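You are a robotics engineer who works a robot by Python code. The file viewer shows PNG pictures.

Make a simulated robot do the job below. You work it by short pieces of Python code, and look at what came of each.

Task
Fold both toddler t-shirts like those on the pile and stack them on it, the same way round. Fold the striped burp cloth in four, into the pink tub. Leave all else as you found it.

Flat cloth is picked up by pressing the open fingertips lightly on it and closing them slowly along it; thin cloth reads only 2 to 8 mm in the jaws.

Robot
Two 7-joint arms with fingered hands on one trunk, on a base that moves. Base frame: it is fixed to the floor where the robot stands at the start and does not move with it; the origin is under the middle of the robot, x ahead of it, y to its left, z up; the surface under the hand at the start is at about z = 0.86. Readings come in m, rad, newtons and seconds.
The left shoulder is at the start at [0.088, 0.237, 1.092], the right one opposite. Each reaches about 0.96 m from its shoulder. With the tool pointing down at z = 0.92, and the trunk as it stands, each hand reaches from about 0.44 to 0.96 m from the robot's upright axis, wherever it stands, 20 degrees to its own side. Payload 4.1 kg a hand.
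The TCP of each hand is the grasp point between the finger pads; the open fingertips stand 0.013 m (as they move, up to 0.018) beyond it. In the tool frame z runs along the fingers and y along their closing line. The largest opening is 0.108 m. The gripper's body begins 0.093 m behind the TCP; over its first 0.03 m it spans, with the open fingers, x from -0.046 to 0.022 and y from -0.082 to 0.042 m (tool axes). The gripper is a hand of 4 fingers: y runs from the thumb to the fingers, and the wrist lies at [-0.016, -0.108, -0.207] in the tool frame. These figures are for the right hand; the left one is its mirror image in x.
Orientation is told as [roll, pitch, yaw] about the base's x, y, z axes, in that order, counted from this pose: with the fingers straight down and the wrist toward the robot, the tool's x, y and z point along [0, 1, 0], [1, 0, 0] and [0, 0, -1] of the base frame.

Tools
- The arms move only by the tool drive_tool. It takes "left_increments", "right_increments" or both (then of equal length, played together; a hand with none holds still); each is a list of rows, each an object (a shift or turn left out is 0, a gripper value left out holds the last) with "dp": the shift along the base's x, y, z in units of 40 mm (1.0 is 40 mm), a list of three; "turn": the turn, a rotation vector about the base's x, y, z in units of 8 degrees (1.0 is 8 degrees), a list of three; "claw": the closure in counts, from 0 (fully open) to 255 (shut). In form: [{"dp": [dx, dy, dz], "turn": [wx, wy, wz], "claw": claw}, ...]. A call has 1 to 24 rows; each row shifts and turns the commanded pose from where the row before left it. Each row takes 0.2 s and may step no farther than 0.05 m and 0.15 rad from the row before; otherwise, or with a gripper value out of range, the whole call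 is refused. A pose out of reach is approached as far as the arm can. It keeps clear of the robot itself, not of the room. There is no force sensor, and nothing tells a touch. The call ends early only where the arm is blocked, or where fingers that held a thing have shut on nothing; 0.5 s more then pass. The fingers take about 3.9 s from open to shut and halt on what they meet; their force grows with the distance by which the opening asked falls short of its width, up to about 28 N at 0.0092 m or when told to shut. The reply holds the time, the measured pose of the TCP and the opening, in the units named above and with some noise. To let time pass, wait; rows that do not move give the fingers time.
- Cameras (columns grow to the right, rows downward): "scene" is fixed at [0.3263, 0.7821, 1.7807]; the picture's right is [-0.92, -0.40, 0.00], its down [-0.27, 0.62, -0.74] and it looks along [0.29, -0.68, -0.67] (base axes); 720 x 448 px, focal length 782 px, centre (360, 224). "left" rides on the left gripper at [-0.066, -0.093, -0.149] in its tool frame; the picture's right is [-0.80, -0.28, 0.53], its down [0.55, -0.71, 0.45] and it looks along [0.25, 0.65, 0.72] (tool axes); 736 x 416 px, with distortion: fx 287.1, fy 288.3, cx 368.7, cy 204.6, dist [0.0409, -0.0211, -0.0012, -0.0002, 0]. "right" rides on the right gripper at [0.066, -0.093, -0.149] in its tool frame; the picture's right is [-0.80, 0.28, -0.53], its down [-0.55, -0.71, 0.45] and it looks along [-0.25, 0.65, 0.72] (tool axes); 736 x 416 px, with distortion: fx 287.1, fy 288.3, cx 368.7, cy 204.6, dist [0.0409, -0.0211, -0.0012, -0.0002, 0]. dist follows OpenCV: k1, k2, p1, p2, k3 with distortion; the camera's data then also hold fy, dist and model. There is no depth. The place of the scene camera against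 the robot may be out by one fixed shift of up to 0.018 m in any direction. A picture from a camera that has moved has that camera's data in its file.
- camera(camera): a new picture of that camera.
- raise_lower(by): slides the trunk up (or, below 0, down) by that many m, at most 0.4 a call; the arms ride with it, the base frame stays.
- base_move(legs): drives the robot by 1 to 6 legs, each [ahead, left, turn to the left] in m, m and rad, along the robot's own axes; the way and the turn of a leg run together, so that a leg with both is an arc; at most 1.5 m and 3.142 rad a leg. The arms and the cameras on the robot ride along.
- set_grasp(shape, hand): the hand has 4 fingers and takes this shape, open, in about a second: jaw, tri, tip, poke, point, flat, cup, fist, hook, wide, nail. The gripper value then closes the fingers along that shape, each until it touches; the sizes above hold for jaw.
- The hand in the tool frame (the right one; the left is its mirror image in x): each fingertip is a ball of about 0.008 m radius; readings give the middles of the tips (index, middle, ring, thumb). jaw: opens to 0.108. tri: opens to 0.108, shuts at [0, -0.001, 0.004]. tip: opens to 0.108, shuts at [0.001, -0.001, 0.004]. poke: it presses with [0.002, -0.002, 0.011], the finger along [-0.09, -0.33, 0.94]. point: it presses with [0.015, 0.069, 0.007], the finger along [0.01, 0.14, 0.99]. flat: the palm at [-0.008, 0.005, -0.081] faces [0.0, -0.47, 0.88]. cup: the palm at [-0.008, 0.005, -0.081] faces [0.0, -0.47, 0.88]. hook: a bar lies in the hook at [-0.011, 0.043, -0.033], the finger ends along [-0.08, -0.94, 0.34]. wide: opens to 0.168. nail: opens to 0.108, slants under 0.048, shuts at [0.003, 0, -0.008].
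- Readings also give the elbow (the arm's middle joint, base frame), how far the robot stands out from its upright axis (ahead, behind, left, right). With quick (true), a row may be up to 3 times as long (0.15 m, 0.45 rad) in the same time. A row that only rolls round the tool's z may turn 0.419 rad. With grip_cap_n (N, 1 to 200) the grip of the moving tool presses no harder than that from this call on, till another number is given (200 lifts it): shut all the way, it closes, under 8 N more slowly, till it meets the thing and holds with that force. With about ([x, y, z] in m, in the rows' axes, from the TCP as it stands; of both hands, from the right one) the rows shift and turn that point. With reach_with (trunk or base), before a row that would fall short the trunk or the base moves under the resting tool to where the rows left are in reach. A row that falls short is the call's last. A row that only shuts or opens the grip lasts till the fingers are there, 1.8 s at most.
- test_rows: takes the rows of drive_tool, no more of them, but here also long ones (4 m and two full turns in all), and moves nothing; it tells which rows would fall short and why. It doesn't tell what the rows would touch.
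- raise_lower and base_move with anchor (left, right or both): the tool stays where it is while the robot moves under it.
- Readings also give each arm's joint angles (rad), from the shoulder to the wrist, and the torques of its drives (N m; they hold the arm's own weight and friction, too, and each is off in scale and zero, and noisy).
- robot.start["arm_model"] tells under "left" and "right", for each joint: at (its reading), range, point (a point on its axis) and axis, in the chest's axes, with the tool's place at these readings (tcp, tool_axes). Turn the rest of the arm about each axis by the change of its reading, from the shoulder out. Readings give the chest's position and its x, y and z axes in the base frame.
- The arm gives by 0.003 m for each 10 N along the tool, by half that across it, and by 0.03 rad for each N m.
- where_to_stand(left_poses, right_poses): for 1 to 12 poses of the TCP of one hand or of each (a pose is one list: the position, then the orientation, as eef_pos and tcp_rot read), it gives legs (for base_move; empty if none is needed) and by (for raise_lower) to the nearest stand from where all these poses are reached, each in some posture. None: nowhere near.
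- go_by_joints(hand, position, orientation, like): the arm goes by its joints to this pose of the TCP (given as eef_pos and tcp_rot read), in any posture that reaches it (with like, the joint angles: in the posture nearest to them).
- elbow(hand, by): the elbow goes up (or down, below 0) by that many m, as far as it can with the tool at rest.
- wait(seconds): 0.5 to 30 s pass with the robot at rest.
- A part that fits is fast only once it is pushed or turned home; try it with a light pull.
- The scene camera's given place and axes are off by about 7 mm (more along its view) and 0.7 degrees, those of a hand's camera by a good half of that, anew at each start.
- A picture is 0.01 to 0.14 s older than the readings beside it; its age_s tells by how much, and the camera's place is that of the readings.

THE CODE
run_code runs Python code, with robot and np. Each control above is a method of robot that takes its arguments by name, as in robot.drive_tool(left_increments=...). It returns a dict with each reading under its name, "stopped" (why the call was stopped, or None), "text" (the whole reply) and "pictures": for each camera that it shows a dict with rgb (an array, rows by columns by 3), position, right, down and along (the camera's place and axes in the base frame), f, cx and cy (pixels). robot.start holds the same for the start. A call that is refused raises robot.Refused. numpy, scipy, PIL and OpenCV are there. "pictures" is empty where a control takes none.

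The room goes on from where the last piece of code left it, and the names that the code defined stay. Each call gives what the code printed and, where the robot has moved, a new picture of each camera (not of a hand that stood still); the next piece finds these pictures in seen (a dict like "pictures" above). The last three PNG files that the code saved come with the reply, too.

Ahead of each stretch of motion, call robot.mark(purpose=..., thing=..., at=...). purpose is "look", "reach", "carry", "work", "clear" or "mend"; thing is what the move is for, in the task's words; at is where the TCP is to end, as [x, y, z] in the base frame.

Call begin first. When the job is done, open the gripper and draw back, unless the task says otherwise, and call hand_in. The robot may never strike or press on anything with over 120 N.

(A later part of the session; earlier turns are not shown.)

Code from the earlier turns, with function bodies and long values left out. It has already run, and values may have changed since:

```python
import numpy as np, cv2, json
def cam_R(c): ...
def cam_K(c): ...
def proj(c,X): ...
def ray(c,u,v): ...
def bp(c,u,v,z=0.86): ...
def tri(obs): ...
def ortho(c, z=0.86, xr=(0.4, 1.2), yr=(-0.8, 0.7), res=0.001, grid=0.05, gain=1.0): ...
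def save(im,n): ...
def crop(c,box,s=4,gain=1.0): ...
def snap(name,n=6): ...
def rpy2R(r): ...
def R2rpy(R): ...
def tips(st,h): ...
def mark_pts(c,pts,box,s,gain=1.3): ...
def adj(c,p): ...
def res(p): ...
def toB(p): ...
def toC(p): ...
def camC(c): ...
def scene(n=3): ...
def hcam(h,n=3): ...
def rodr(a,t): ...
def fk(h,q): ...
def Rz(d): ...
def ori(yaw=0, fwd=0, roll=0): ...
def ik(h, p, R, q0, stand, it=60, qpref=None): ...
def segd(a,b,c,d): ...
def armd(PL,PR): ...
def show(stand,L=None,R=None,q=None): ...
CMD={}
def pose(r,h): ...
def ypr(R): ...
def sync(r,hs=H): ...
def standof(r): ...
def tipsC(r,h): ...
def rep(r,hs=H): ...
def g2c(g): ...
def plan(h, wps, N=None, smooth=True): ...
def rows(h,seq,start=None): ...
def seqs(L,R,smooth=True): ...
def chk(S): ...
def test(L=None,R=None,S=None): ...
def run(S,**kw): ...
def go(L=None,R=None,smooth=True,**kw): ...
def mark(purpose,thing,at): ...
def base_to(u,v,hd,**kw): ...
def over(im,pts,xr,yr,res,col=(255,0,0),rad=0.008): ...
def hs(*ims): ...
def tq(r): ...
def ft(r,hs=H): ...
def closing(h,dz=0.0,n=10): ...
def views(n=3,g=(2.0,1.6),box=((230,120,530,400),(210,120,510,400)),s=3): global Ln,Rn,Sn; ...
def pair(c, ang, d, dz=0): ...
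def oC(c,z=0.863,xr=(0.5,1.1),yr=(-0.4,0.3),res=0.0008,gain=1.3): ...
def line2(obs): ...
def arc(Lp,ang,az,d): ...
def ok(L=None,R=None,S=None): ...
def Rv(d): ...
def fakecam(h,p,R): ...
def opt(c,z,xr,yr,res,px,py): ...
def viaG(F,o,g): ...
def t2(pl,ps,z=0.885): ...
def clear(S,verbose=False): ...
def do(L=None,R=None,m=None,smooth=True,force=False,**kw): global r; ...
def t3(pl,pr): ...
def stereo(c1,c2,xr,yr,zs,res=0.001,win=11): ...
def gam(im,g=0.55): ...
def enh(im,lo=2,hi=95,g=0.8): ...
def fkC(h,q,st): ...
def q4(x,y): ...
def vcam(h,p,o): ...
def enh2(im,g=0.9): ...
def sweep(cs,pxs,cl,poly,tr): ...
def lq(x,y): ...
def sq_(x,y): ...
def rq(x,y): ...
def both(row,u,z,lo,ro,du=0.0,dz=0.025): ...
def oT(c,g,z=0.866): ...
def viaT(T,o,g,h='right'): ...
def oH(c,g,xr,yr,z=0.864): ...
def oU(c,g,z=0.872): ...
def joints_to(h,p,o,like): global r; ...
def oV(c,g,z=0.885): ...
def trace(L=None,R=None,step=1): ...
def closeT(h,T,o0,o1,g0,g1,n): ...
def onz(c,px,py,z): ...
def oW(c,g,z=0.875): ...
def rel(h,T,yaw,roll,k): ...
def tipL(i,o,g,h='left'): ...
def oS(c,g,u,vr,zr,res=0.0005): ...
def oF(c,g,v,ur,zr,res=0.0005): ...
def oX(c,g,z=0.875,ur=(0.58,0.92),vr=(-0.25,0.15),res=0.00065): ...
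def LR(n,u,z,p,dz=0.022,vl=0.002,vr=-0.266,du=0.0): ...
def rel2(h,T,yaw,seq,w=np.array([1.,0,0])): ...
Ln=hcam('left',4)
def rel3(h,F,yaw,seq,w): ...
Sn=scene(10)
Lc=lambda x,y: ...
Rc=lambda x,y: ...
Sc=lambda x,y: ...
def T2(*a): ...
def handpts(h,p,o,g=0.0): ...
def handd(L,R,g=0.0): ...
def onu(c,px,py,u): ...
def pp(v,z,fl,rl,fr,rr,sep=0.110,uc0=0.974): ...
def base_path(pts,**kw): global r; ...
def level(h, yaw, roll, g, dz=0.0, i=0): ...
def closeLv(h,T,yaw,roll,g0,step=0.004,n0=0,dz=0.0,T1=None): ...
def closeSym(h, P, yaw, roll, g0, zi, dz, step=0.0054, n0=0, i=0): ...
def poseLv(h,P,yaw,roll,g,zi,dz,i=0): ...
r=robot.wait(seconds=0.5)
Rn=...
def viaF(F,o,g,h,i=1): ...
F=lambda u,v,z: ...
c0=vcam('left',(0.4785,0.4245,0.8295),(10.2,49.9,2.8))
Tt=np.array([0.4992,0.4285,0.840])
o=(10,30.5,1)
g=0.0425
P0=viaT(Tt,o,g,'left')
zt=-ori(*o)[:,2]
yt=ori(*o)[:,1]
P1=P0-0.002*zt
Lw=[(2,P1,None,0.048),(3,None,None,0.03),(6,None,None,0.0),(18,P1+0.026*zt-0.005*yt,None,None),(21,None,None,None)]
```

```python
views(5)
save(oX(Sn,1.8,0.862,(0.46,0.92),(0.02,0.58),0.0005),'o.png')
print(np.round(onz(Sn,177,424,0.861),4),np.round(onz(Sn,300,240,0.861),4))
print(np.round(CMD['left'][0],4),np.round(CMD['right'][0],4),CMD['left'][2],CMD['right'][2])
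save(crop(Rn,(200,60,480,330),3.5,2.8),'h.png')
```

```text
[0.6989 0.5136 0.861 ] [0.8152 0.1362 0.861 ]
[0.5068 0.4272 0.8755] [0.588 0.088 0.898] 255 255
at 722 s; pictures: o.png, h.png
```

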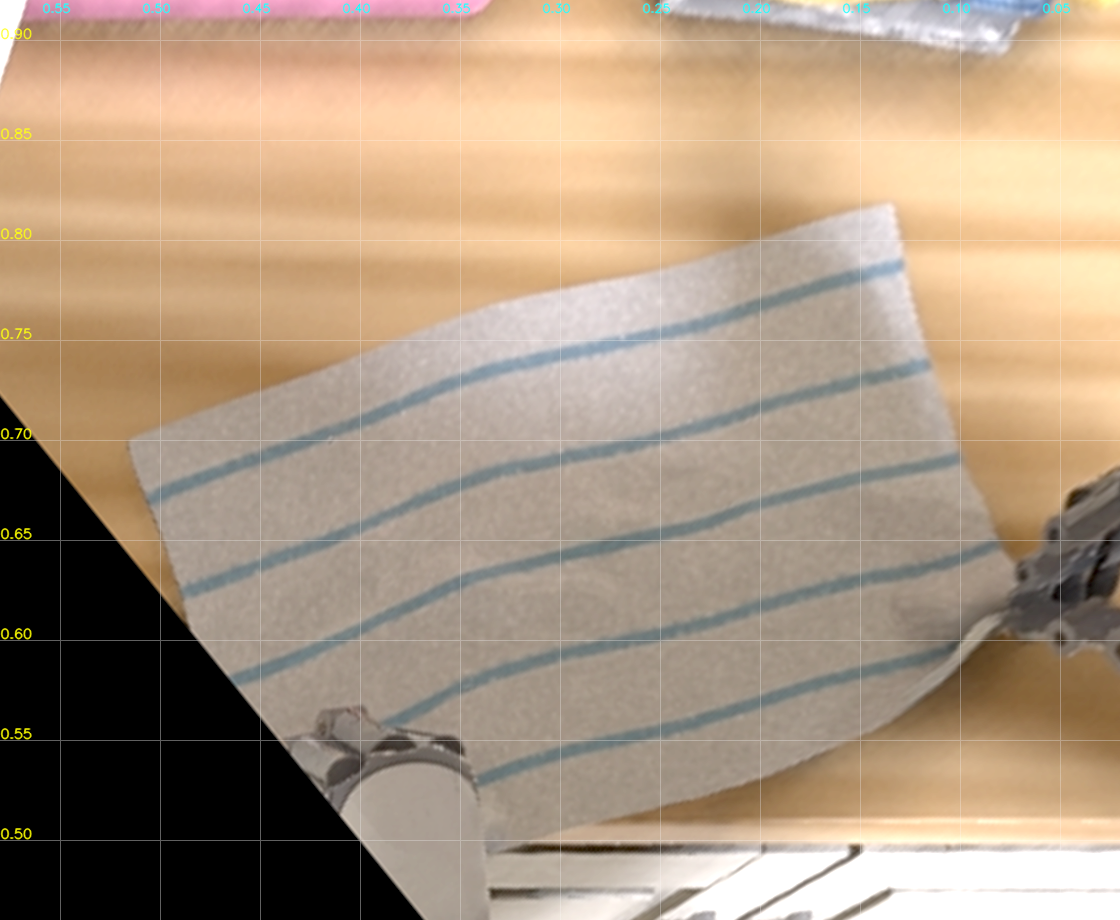

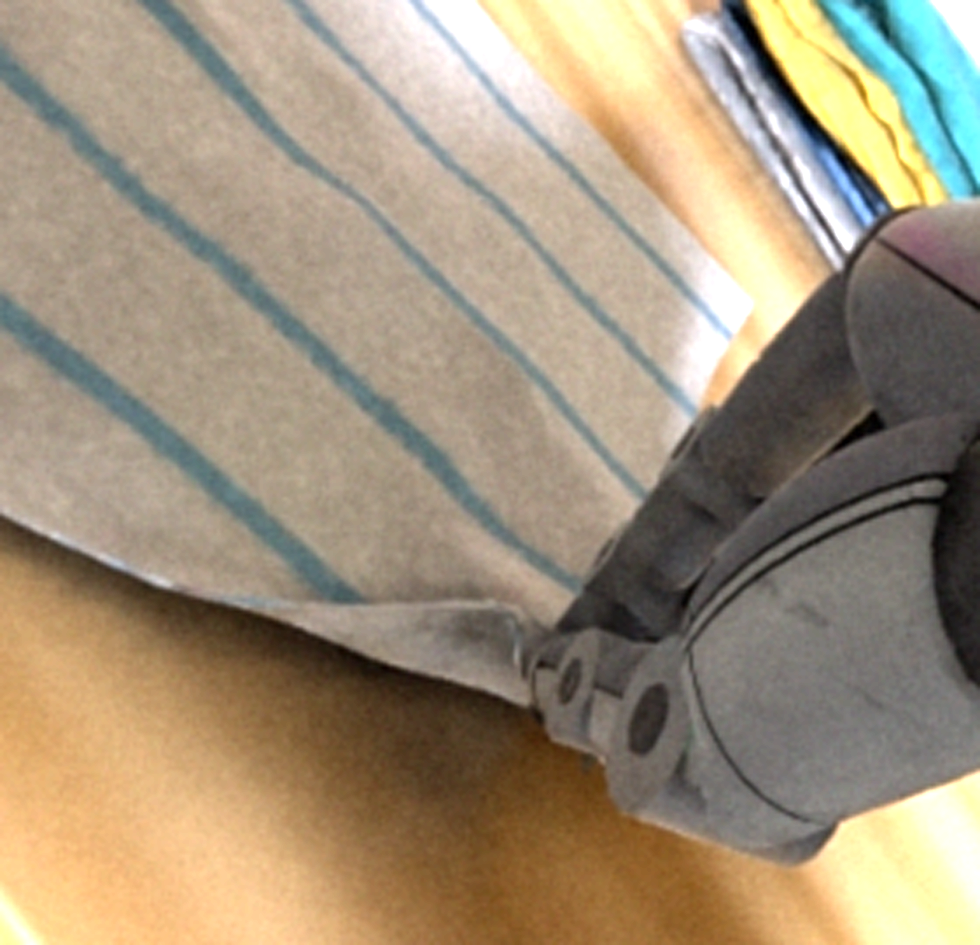

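```python
Dc=np.array([0.699,0.514,0]); nn=np.array([np.cos(np.radians(17.2)),np.sin(np.radians(17.2)),0]); ee=np.array([nn[1],-nn[0],0])
def cl(n_,e_,z): return Dc+nn*n_+ee*e_+[0,0,z]
Lw=[(5,cl(-0.195,0.024,0.912),(12,22,1),None),(11,cl(-0.145,0.021,0.947),(15,8,1),None),(17,cl(-0.092,0.019,0.930),(17,-6,1),None),(23,cl(-0.068,0.019,0.893),(17,-14,1),None)]
Rw=[(5,cl(-0.212,0.376,0.932),(21,2,-5),None),(11,cl(-0.145,0.377,0.965),(20,-3,-4),None),(17,cl(-0.075,0.378,0.938),(19,-9,-3),None),(23,cl(-0.043,0.378,0.893),(18,-14,-3),None)]
print(np.round(Lw[-1][1],3),np.round(Rw[-1][1],3))
trace(Lw,Rw,6); print(clear(seqs(Lw,Rw)))
if do(Lw,Rw,('work','striped burp cloth first fold'),grip_cap_n=200):
    views(4)
    save(hs(crop(Ln,(290,60,736,416),2.3,2.0),crop(Rn,(100,60,480,416),2.3,2.6)),'h.png')
    save(oX(Sn,1.8,0.864,(0.50,0.92),(0.02,0.58),0.0005),'o.png')
```

```text
[0.64  0.476 0.893] [0.77  0.14  0.893]
0  l [ 0.19  0.71 -0.93  2.15 -0.49 -1.12  1.26] el [0.06 0.62 0.96] e 0.000 r [ 0.37  0.64 -0.77  2.26  0.12 -1.6   0.88] el [ 0.36 -0.24  0.97] e 0.000 0.35
6  l [ 0.38  0.7  -0.84  2.23 -0.09 -1.41  1.1 ] el [0.13 0.62 0.98] e 0.000 r [ 0.53  0.65 -0.71  2.21  0.33 -1.69  0.9 ] el [ 0.41 -0.22  1.  ] e 0.000 0.35
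12  l [ 0.6   0.67 -0.75  2.07  0.33 -1.57  1.04] el [0.21 0.62 1.02] e 0.000 r [ 0.73  0.66 -0.72  1.95  0.55 -1.63  0.89] el [ 0.47 -0.2   1.05] e 0.000 0.36
18  l [ 0.76  0.64 -0.77  1.79  0.58 -1.55  0.99] el [0.26 0.62 1.05] e 0.000 r [ 0.86  0.61 -0.81  1.63  0.67 -1.5   0.83] el [ 0.49 -0.16  1.08] e 0.000 0.36
22  l [ 0.81  0.62 -0.82  1.65  0.68 -1.51  0.95] el [0.28 0.61 1.06] e 0.000 r [ 0.9   0.57 -0.86  1.47  0.72 -1.43  0.8 ] el [ 0.5  -0.14  1.08] e 0.000 0.36
every row is in reach
[]
t 727.4 stopped: None stand [ 0.025  0.125 14.754  1.256]
  left [0.638  0.4762 0.8949] [ 16.9 -13.9   1. ] d [-1.6  0.5  1.9] gap 0.0042 tipz [0.8803 0.8837 0.8856 0.8871] q [ 0.77  0.61 -0.76  1.7   0.64 -1.56  0.93] elb [0.27 0.6  1.05]
  right [0.7699 0.1393 0.8934] [ 18.  -13.6  -3. ] d [ 0.2 -0.9  0.4] gap 0.0041 tipz [0.8774 0.8838 0.8853 0.886 ] q [ 0.8   0.47 -0.66  1.5   0.56 -1.55  0.69] elb [ 0.48 -0.12  1.04]
at 728 s; pictures: scene, right, left, h.png, o.png
```

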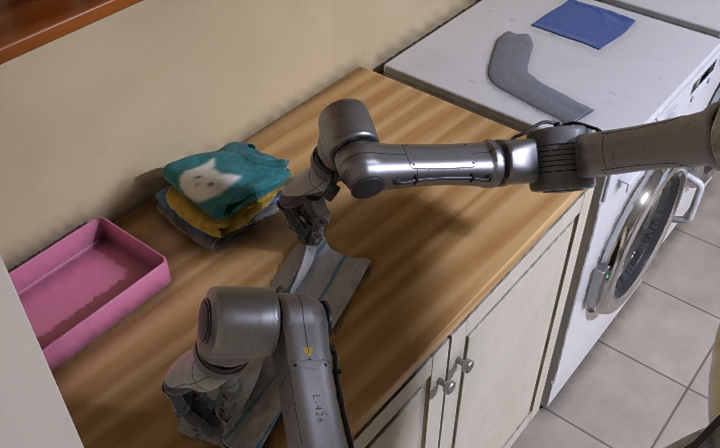

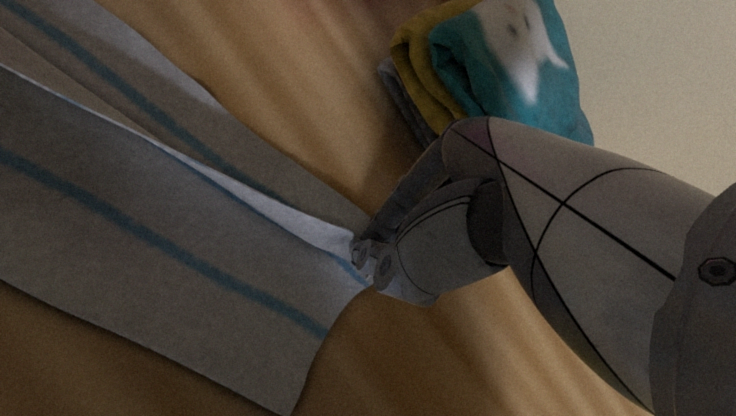

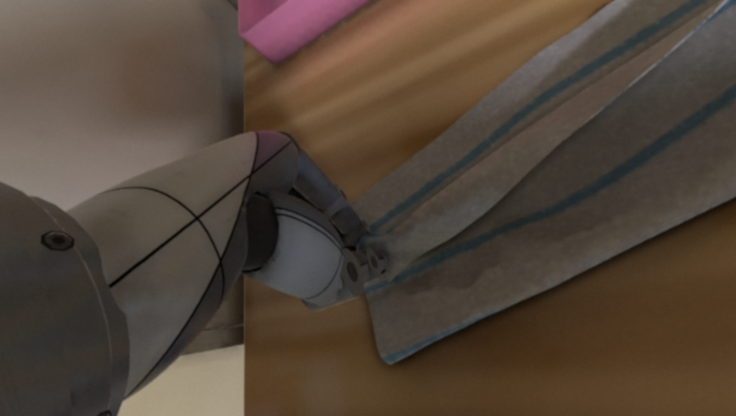

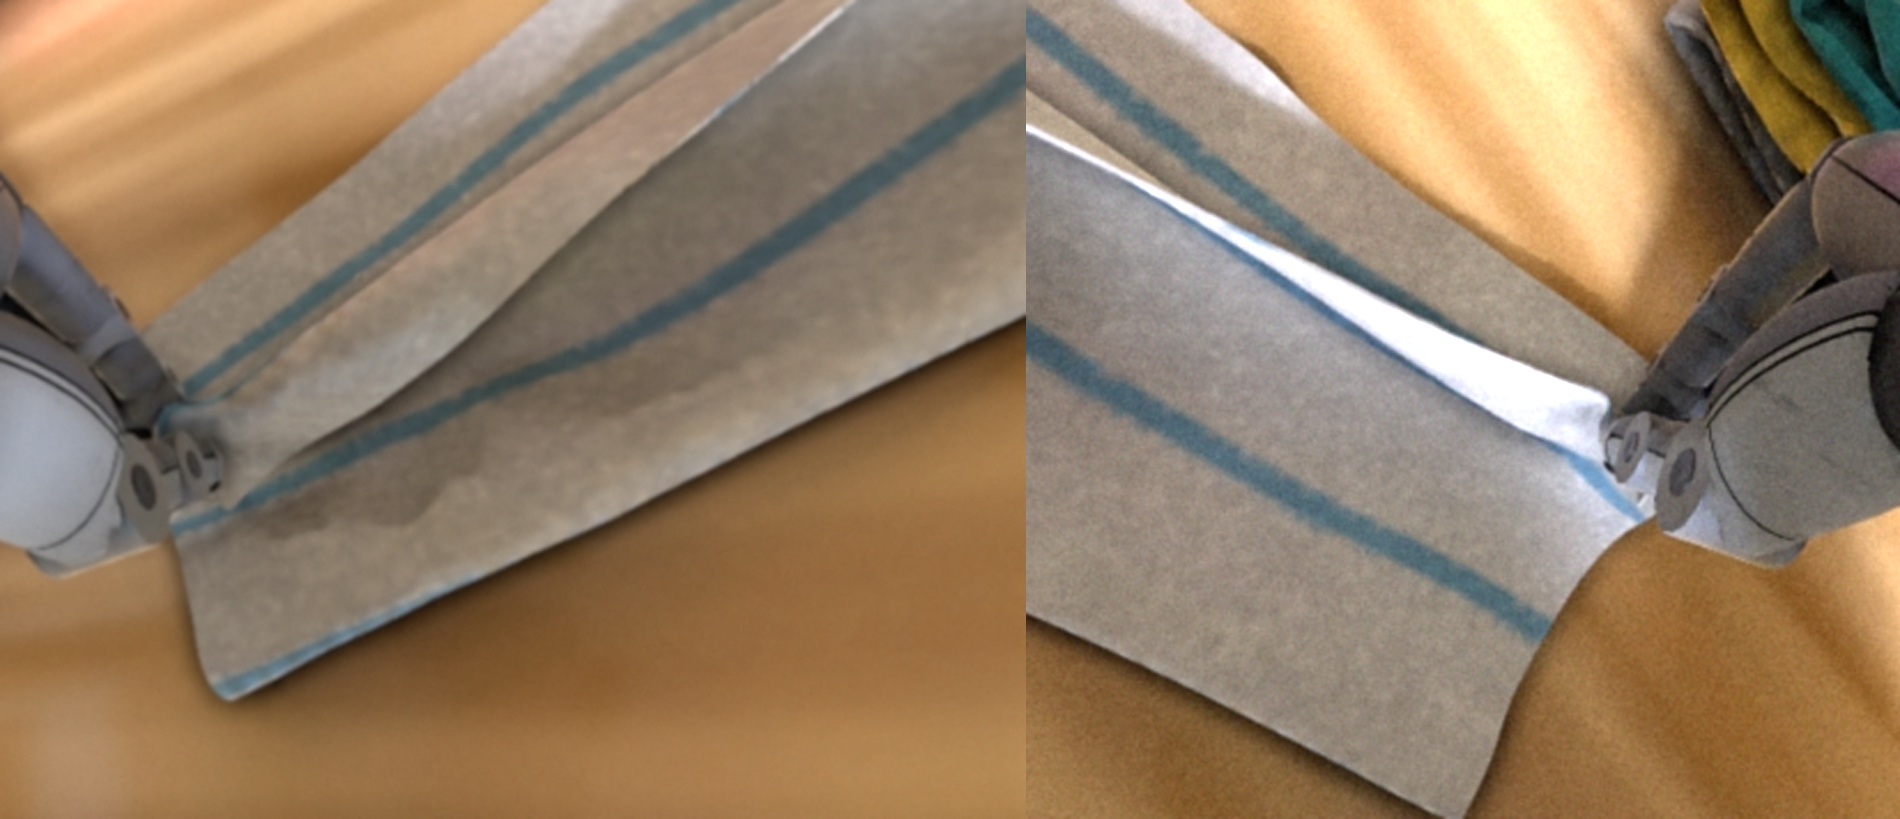

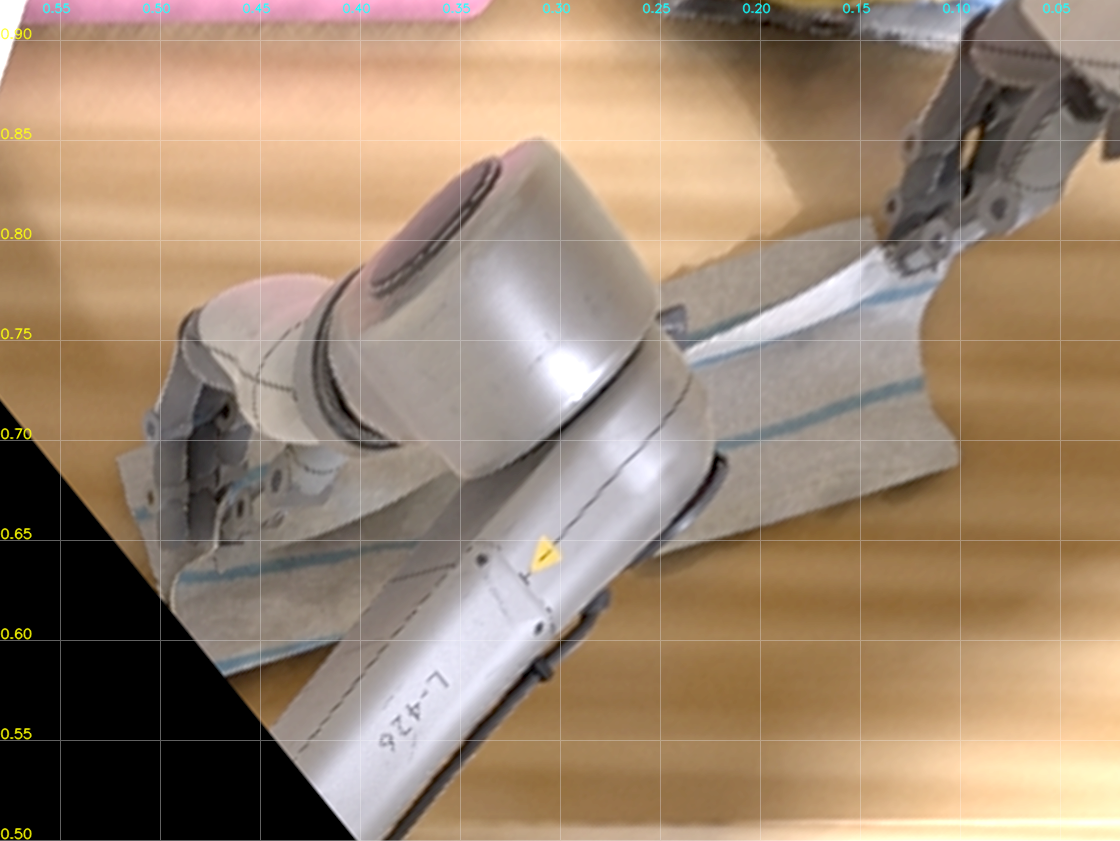

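```python
views(2)
print(CMD)
a=oX(Sn,1.8,0.865,(0.5,1.1),(0.0,0.62),0.0007)
save(a,'a.png')
```

```text
{'left': [array([0.63965952, 0.47574156, 0.893     ]), array([[-0.28828954,  0.92789842, -0.23641841],
       [ 0.95739353,  0.28368702, -0.05403053],
       [ 0.016934  , -0.2419219 , -0.97014795]]), 255], 'right': [array([0.76970067, 0.14018933, 0.893     ]), array([[-0.32063503,  0.92280607, -0.21359338],
       [ 0.9458406 ,  0.29983787, -0.12442998],
       [-0.05078135, -0.2419219 , -0.96896597]]), 255]}
at 728 s; pictures: h.png, a.png
```

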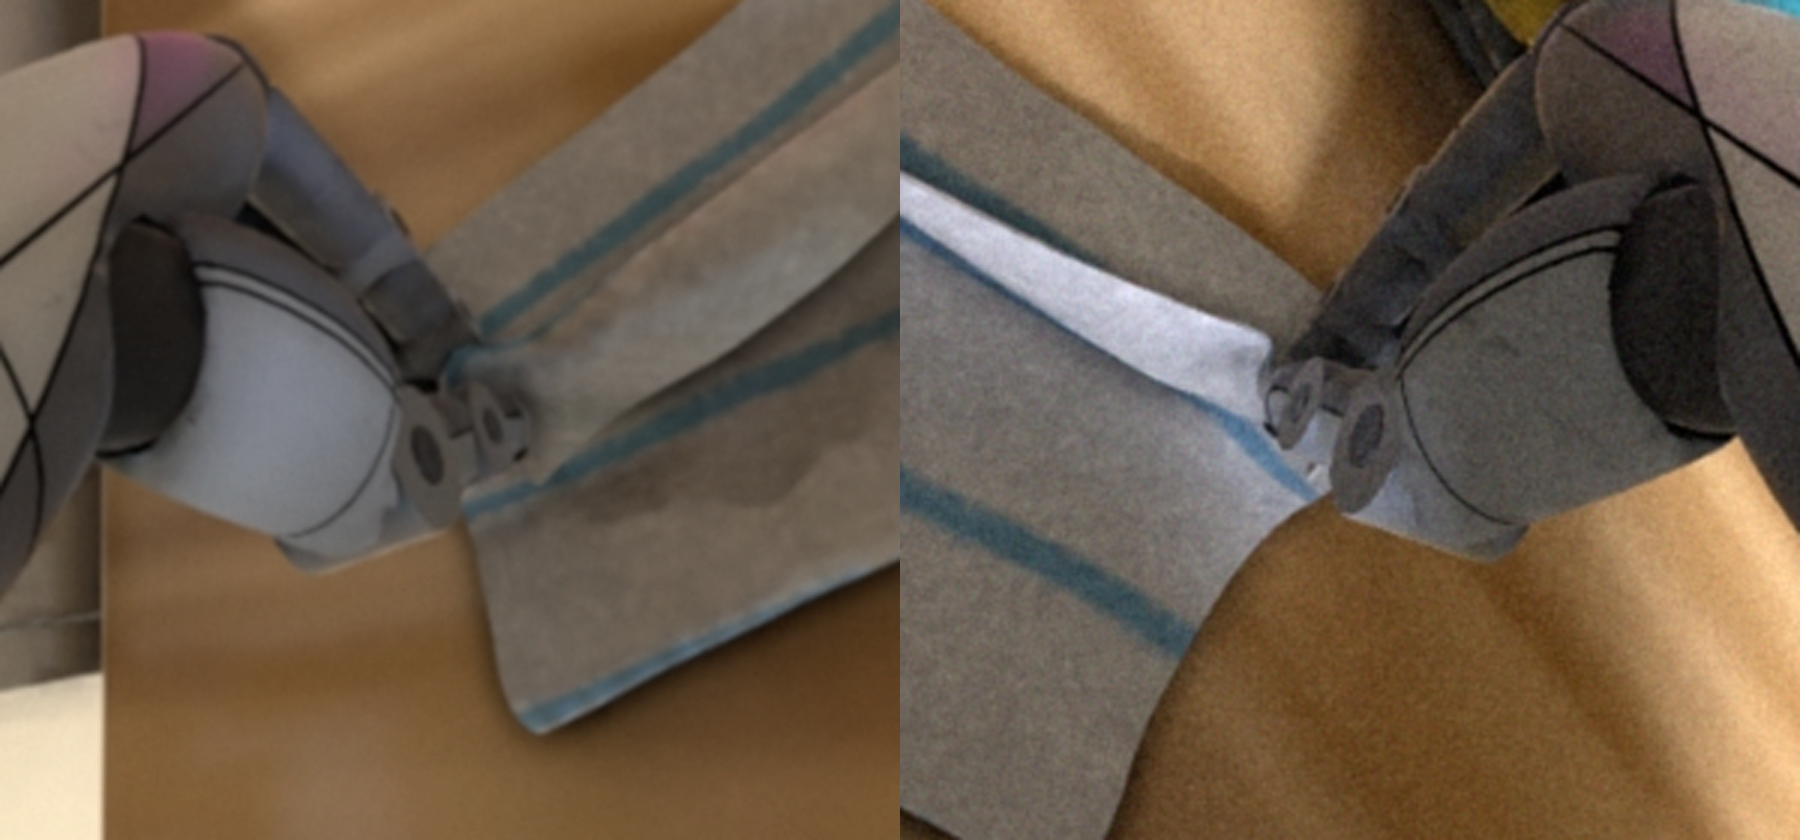

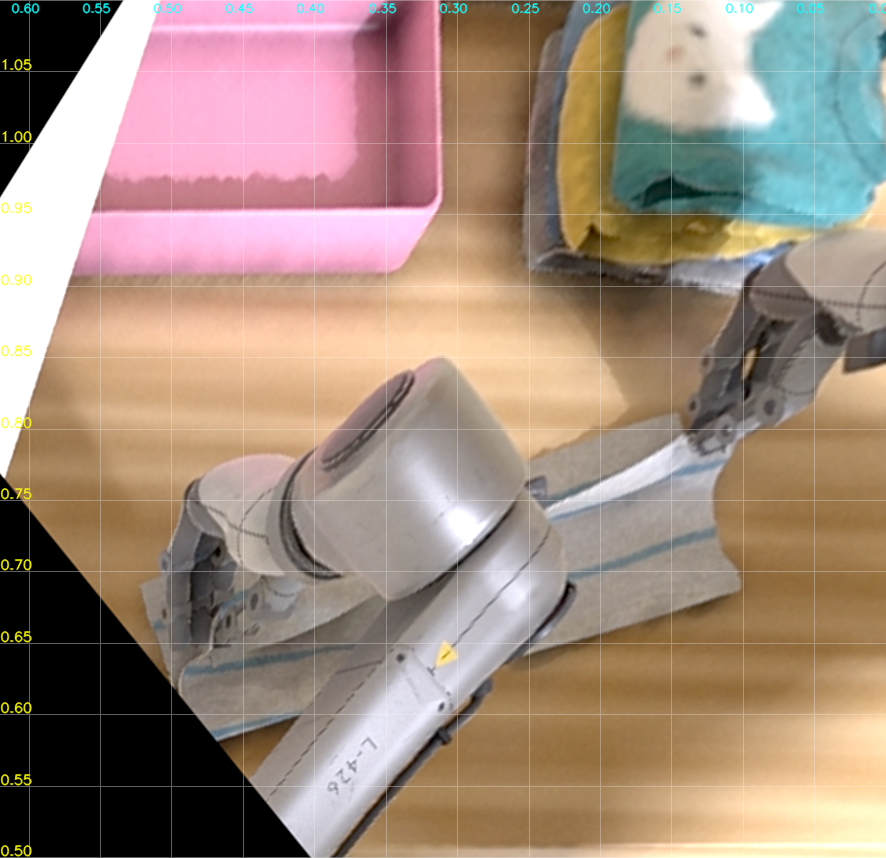

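```python
r=robot.camera(camera='left')
TL=CMD['left'][0]+tipL(3,(17,-14,1),0.003,'left'); TR=CMD['right'][0]+tipL(3,(18,-14,-3),0.003,'right')
print(TL,TR)
WL=rel2('left',TL,17,[(2,0.004,0.874,-10,1,0),(5,0.000,0.882,0,1,0.02),(9,-0.018,0.884,12,1,0.05)],nn)
WR=rel2('right',TR,18,[(2,0.004,0.874,-10,-3,0),(5,0.003,0.876,0,-3,0.02),(9,-0.004,0.878,12,-3,0.045)],nn)
for W,h in ((WL,'left'),(WR,'right')):
    for n,P,o,g in W: print(h,n,np.round(P,3),[np.round(P+tipL(i,o,max(g,0.003),h),3).tolist() for i in (0,3)])
print(do(WL,WR,m=('work','striped burp cloth')))
views(2)
a=oX(Sn,1.8,0.865,(0.5,1.1),(0.0,0.62),0.0007)
save(a,'a.png')
```

```text
[0.63035946 0.47213981 0.89237464] [0.76004385 0.13770324 0.89235186]
left 2 [0.643 0.477 0.888] [[0.654, 0.471, 0.882], [0.634, 0.473, 0.886]]
left 5 [0.648 0.477 0.894] [[0.668, 0.474, 0.89], [0.63, 0.472, 0.891]]
left 9 [0.644 0.473 0.902] [[0.679, 0.475, 0.905], [0.613, 0.467, 0.892]]
right 2 [0.773 0.141 0.888] [[0.779, 0.152, 0.882], [0.764, 0.139, 0.887]]
right 5 [0.78  0.145 0.888] [[0.794, 0.159, 0.884], [0.763, 0.139, 0.885]]
right 9 [0.783 0.148 0.895] [[0.81, 0.166, 0.897], [0.756, 0.137, 0.886]]
t 729.8 stopped: None stand [ 0.025  0.125 14.754  1.256]
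  left [0.6428 0.4742 0.9038] [16.9 12.2  1.2] d [-1.5  0.8  2.1] gap 0.0391 tipz [0.8979 0.8978 0.9026 0.8863] q [ 0.58  0.64 -0.82  1.88  0.11 -1.32  1.09] elb [0.21 0.61 1.01]
  right [0.7828 0.1463 0.8958] [18.1 12.1 -3.3] d [-0.5 -1.6  0.6] gap 0.0406 tipz [0.8895 0.8909 0.8948 0.8793] q [ 0.61  0.5  -0.7   1.67  0.12 -1.22  0.85] elb [ 0.43 -0.16  0.99]
True
at 730 s; pictures: scene, right, left, h.png, a.png
```

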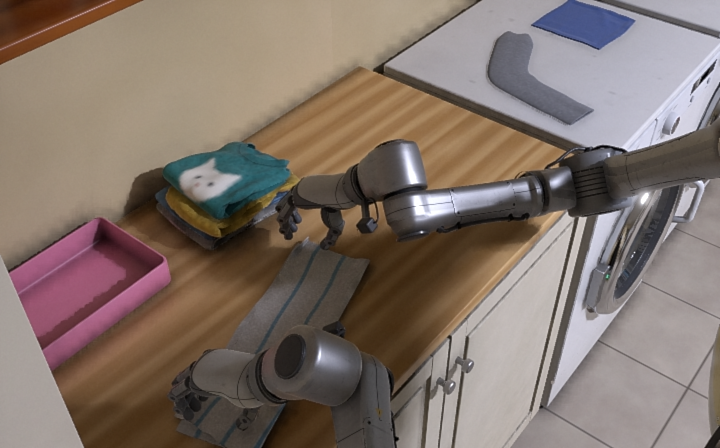

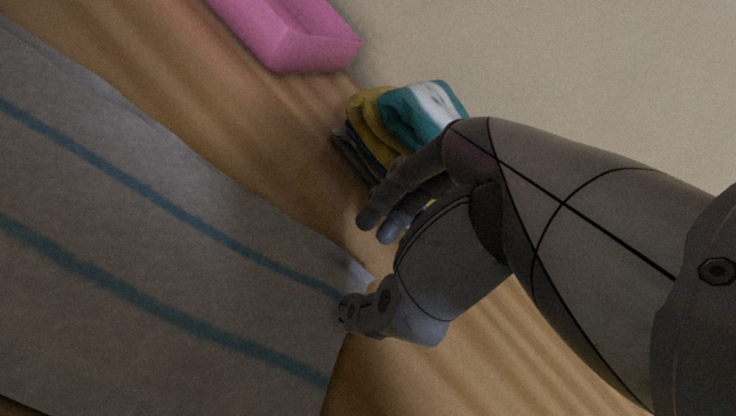

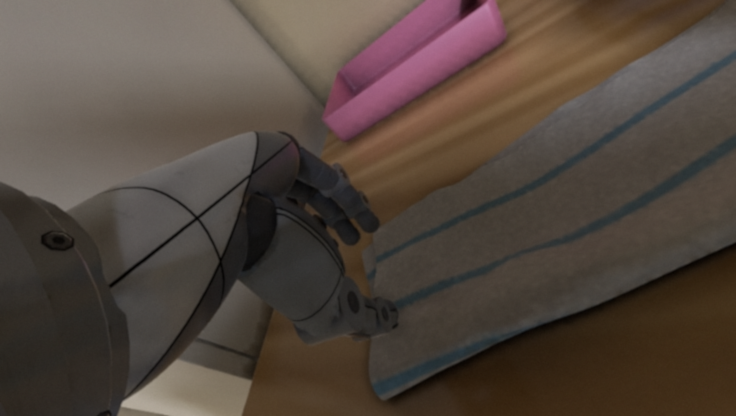

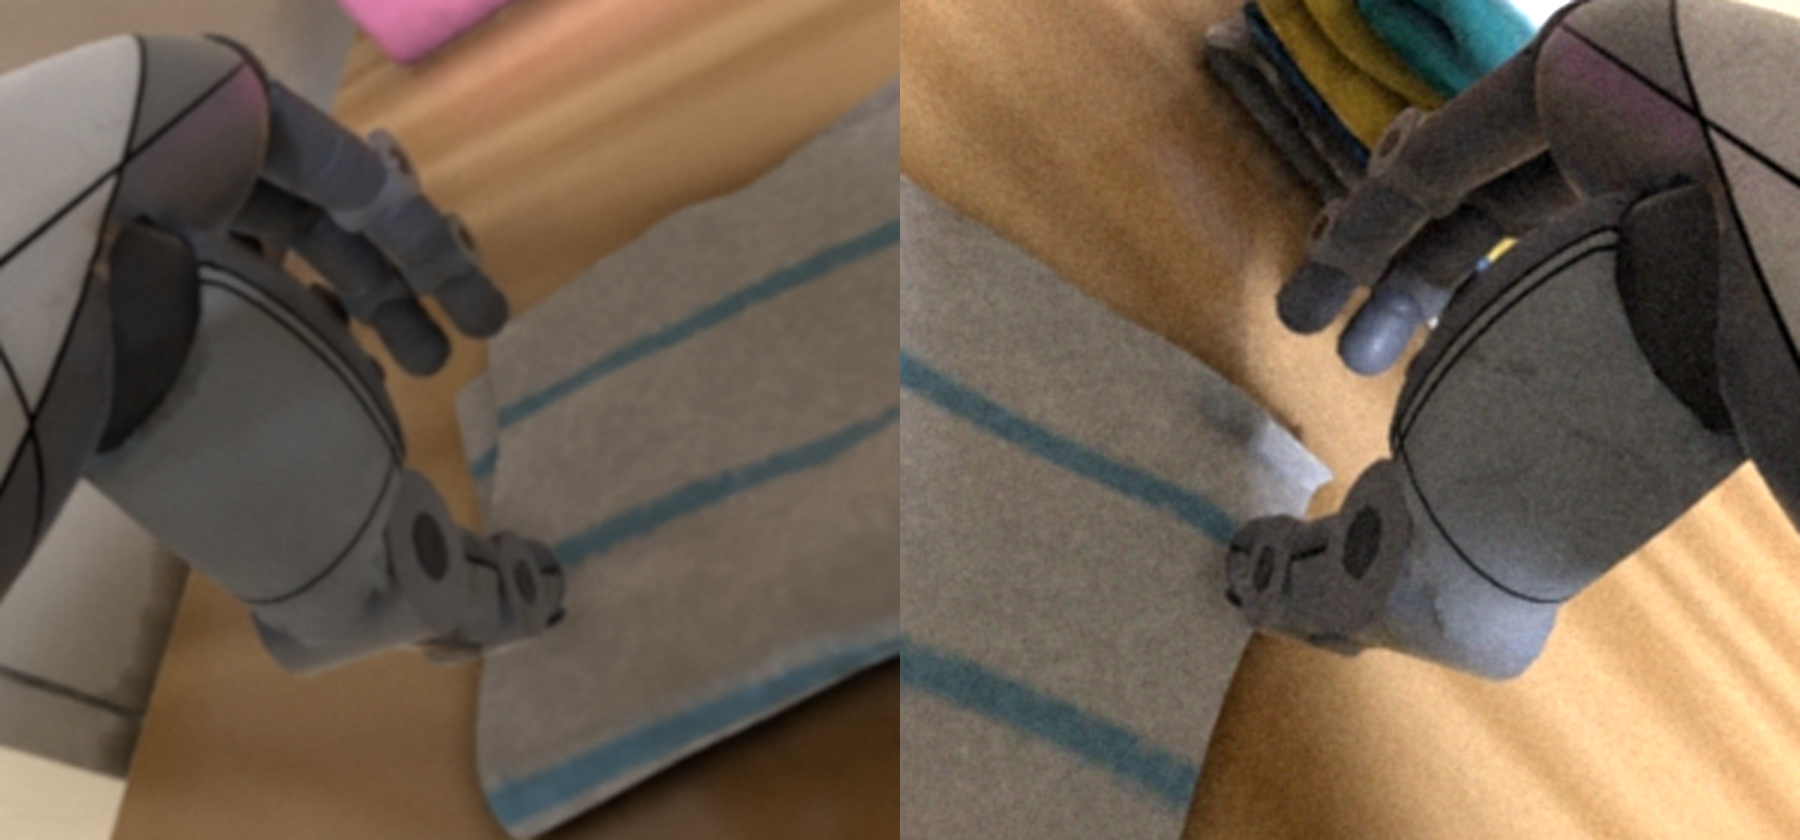

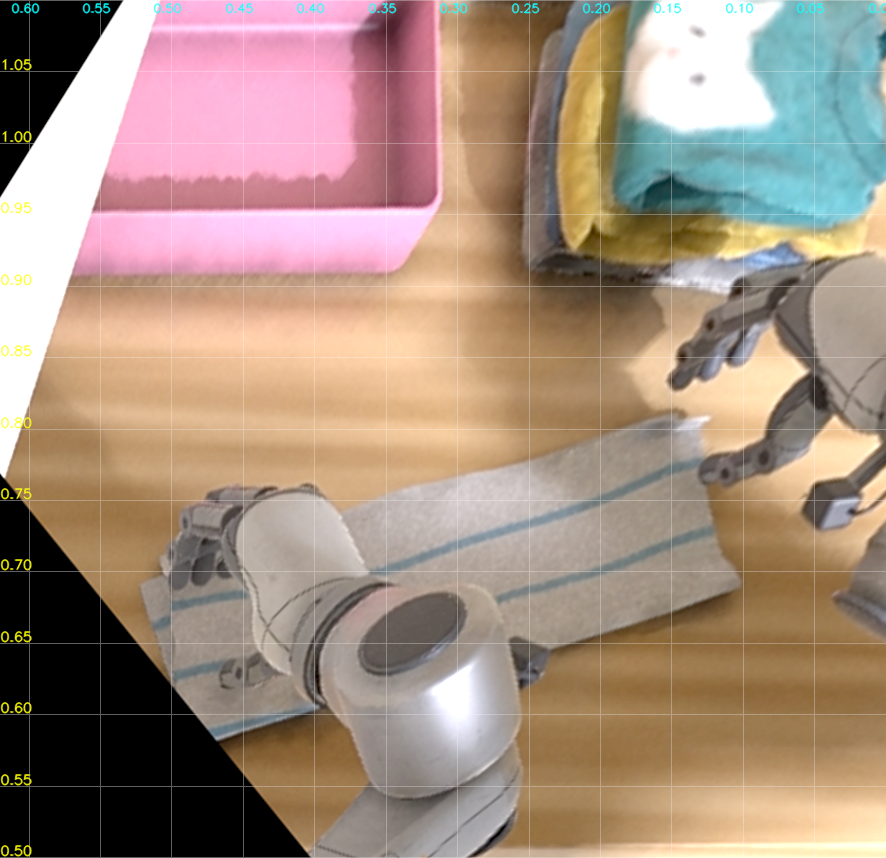

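```python
views(5)
a=oX(Ln,2.0,0.866,(0.52,0.88),(0.05,0.58),0.0006)
b=oX(Rn,2.6,0.866,(0.52,0.88),(0.05,0.58),0.0006)
save(hs(a,b),'a.png')
save(crop(Sn,(150,220,400,448),5,1.6),'b.png')
save(np.vstack([crop(Ln,(0,0,736,416),2,1.8),crop(Rn,(0,0,736,416),2,2.4)]),'c.png')
```

```text
at 730 s; pictures: a.png, b.png, c.png
```

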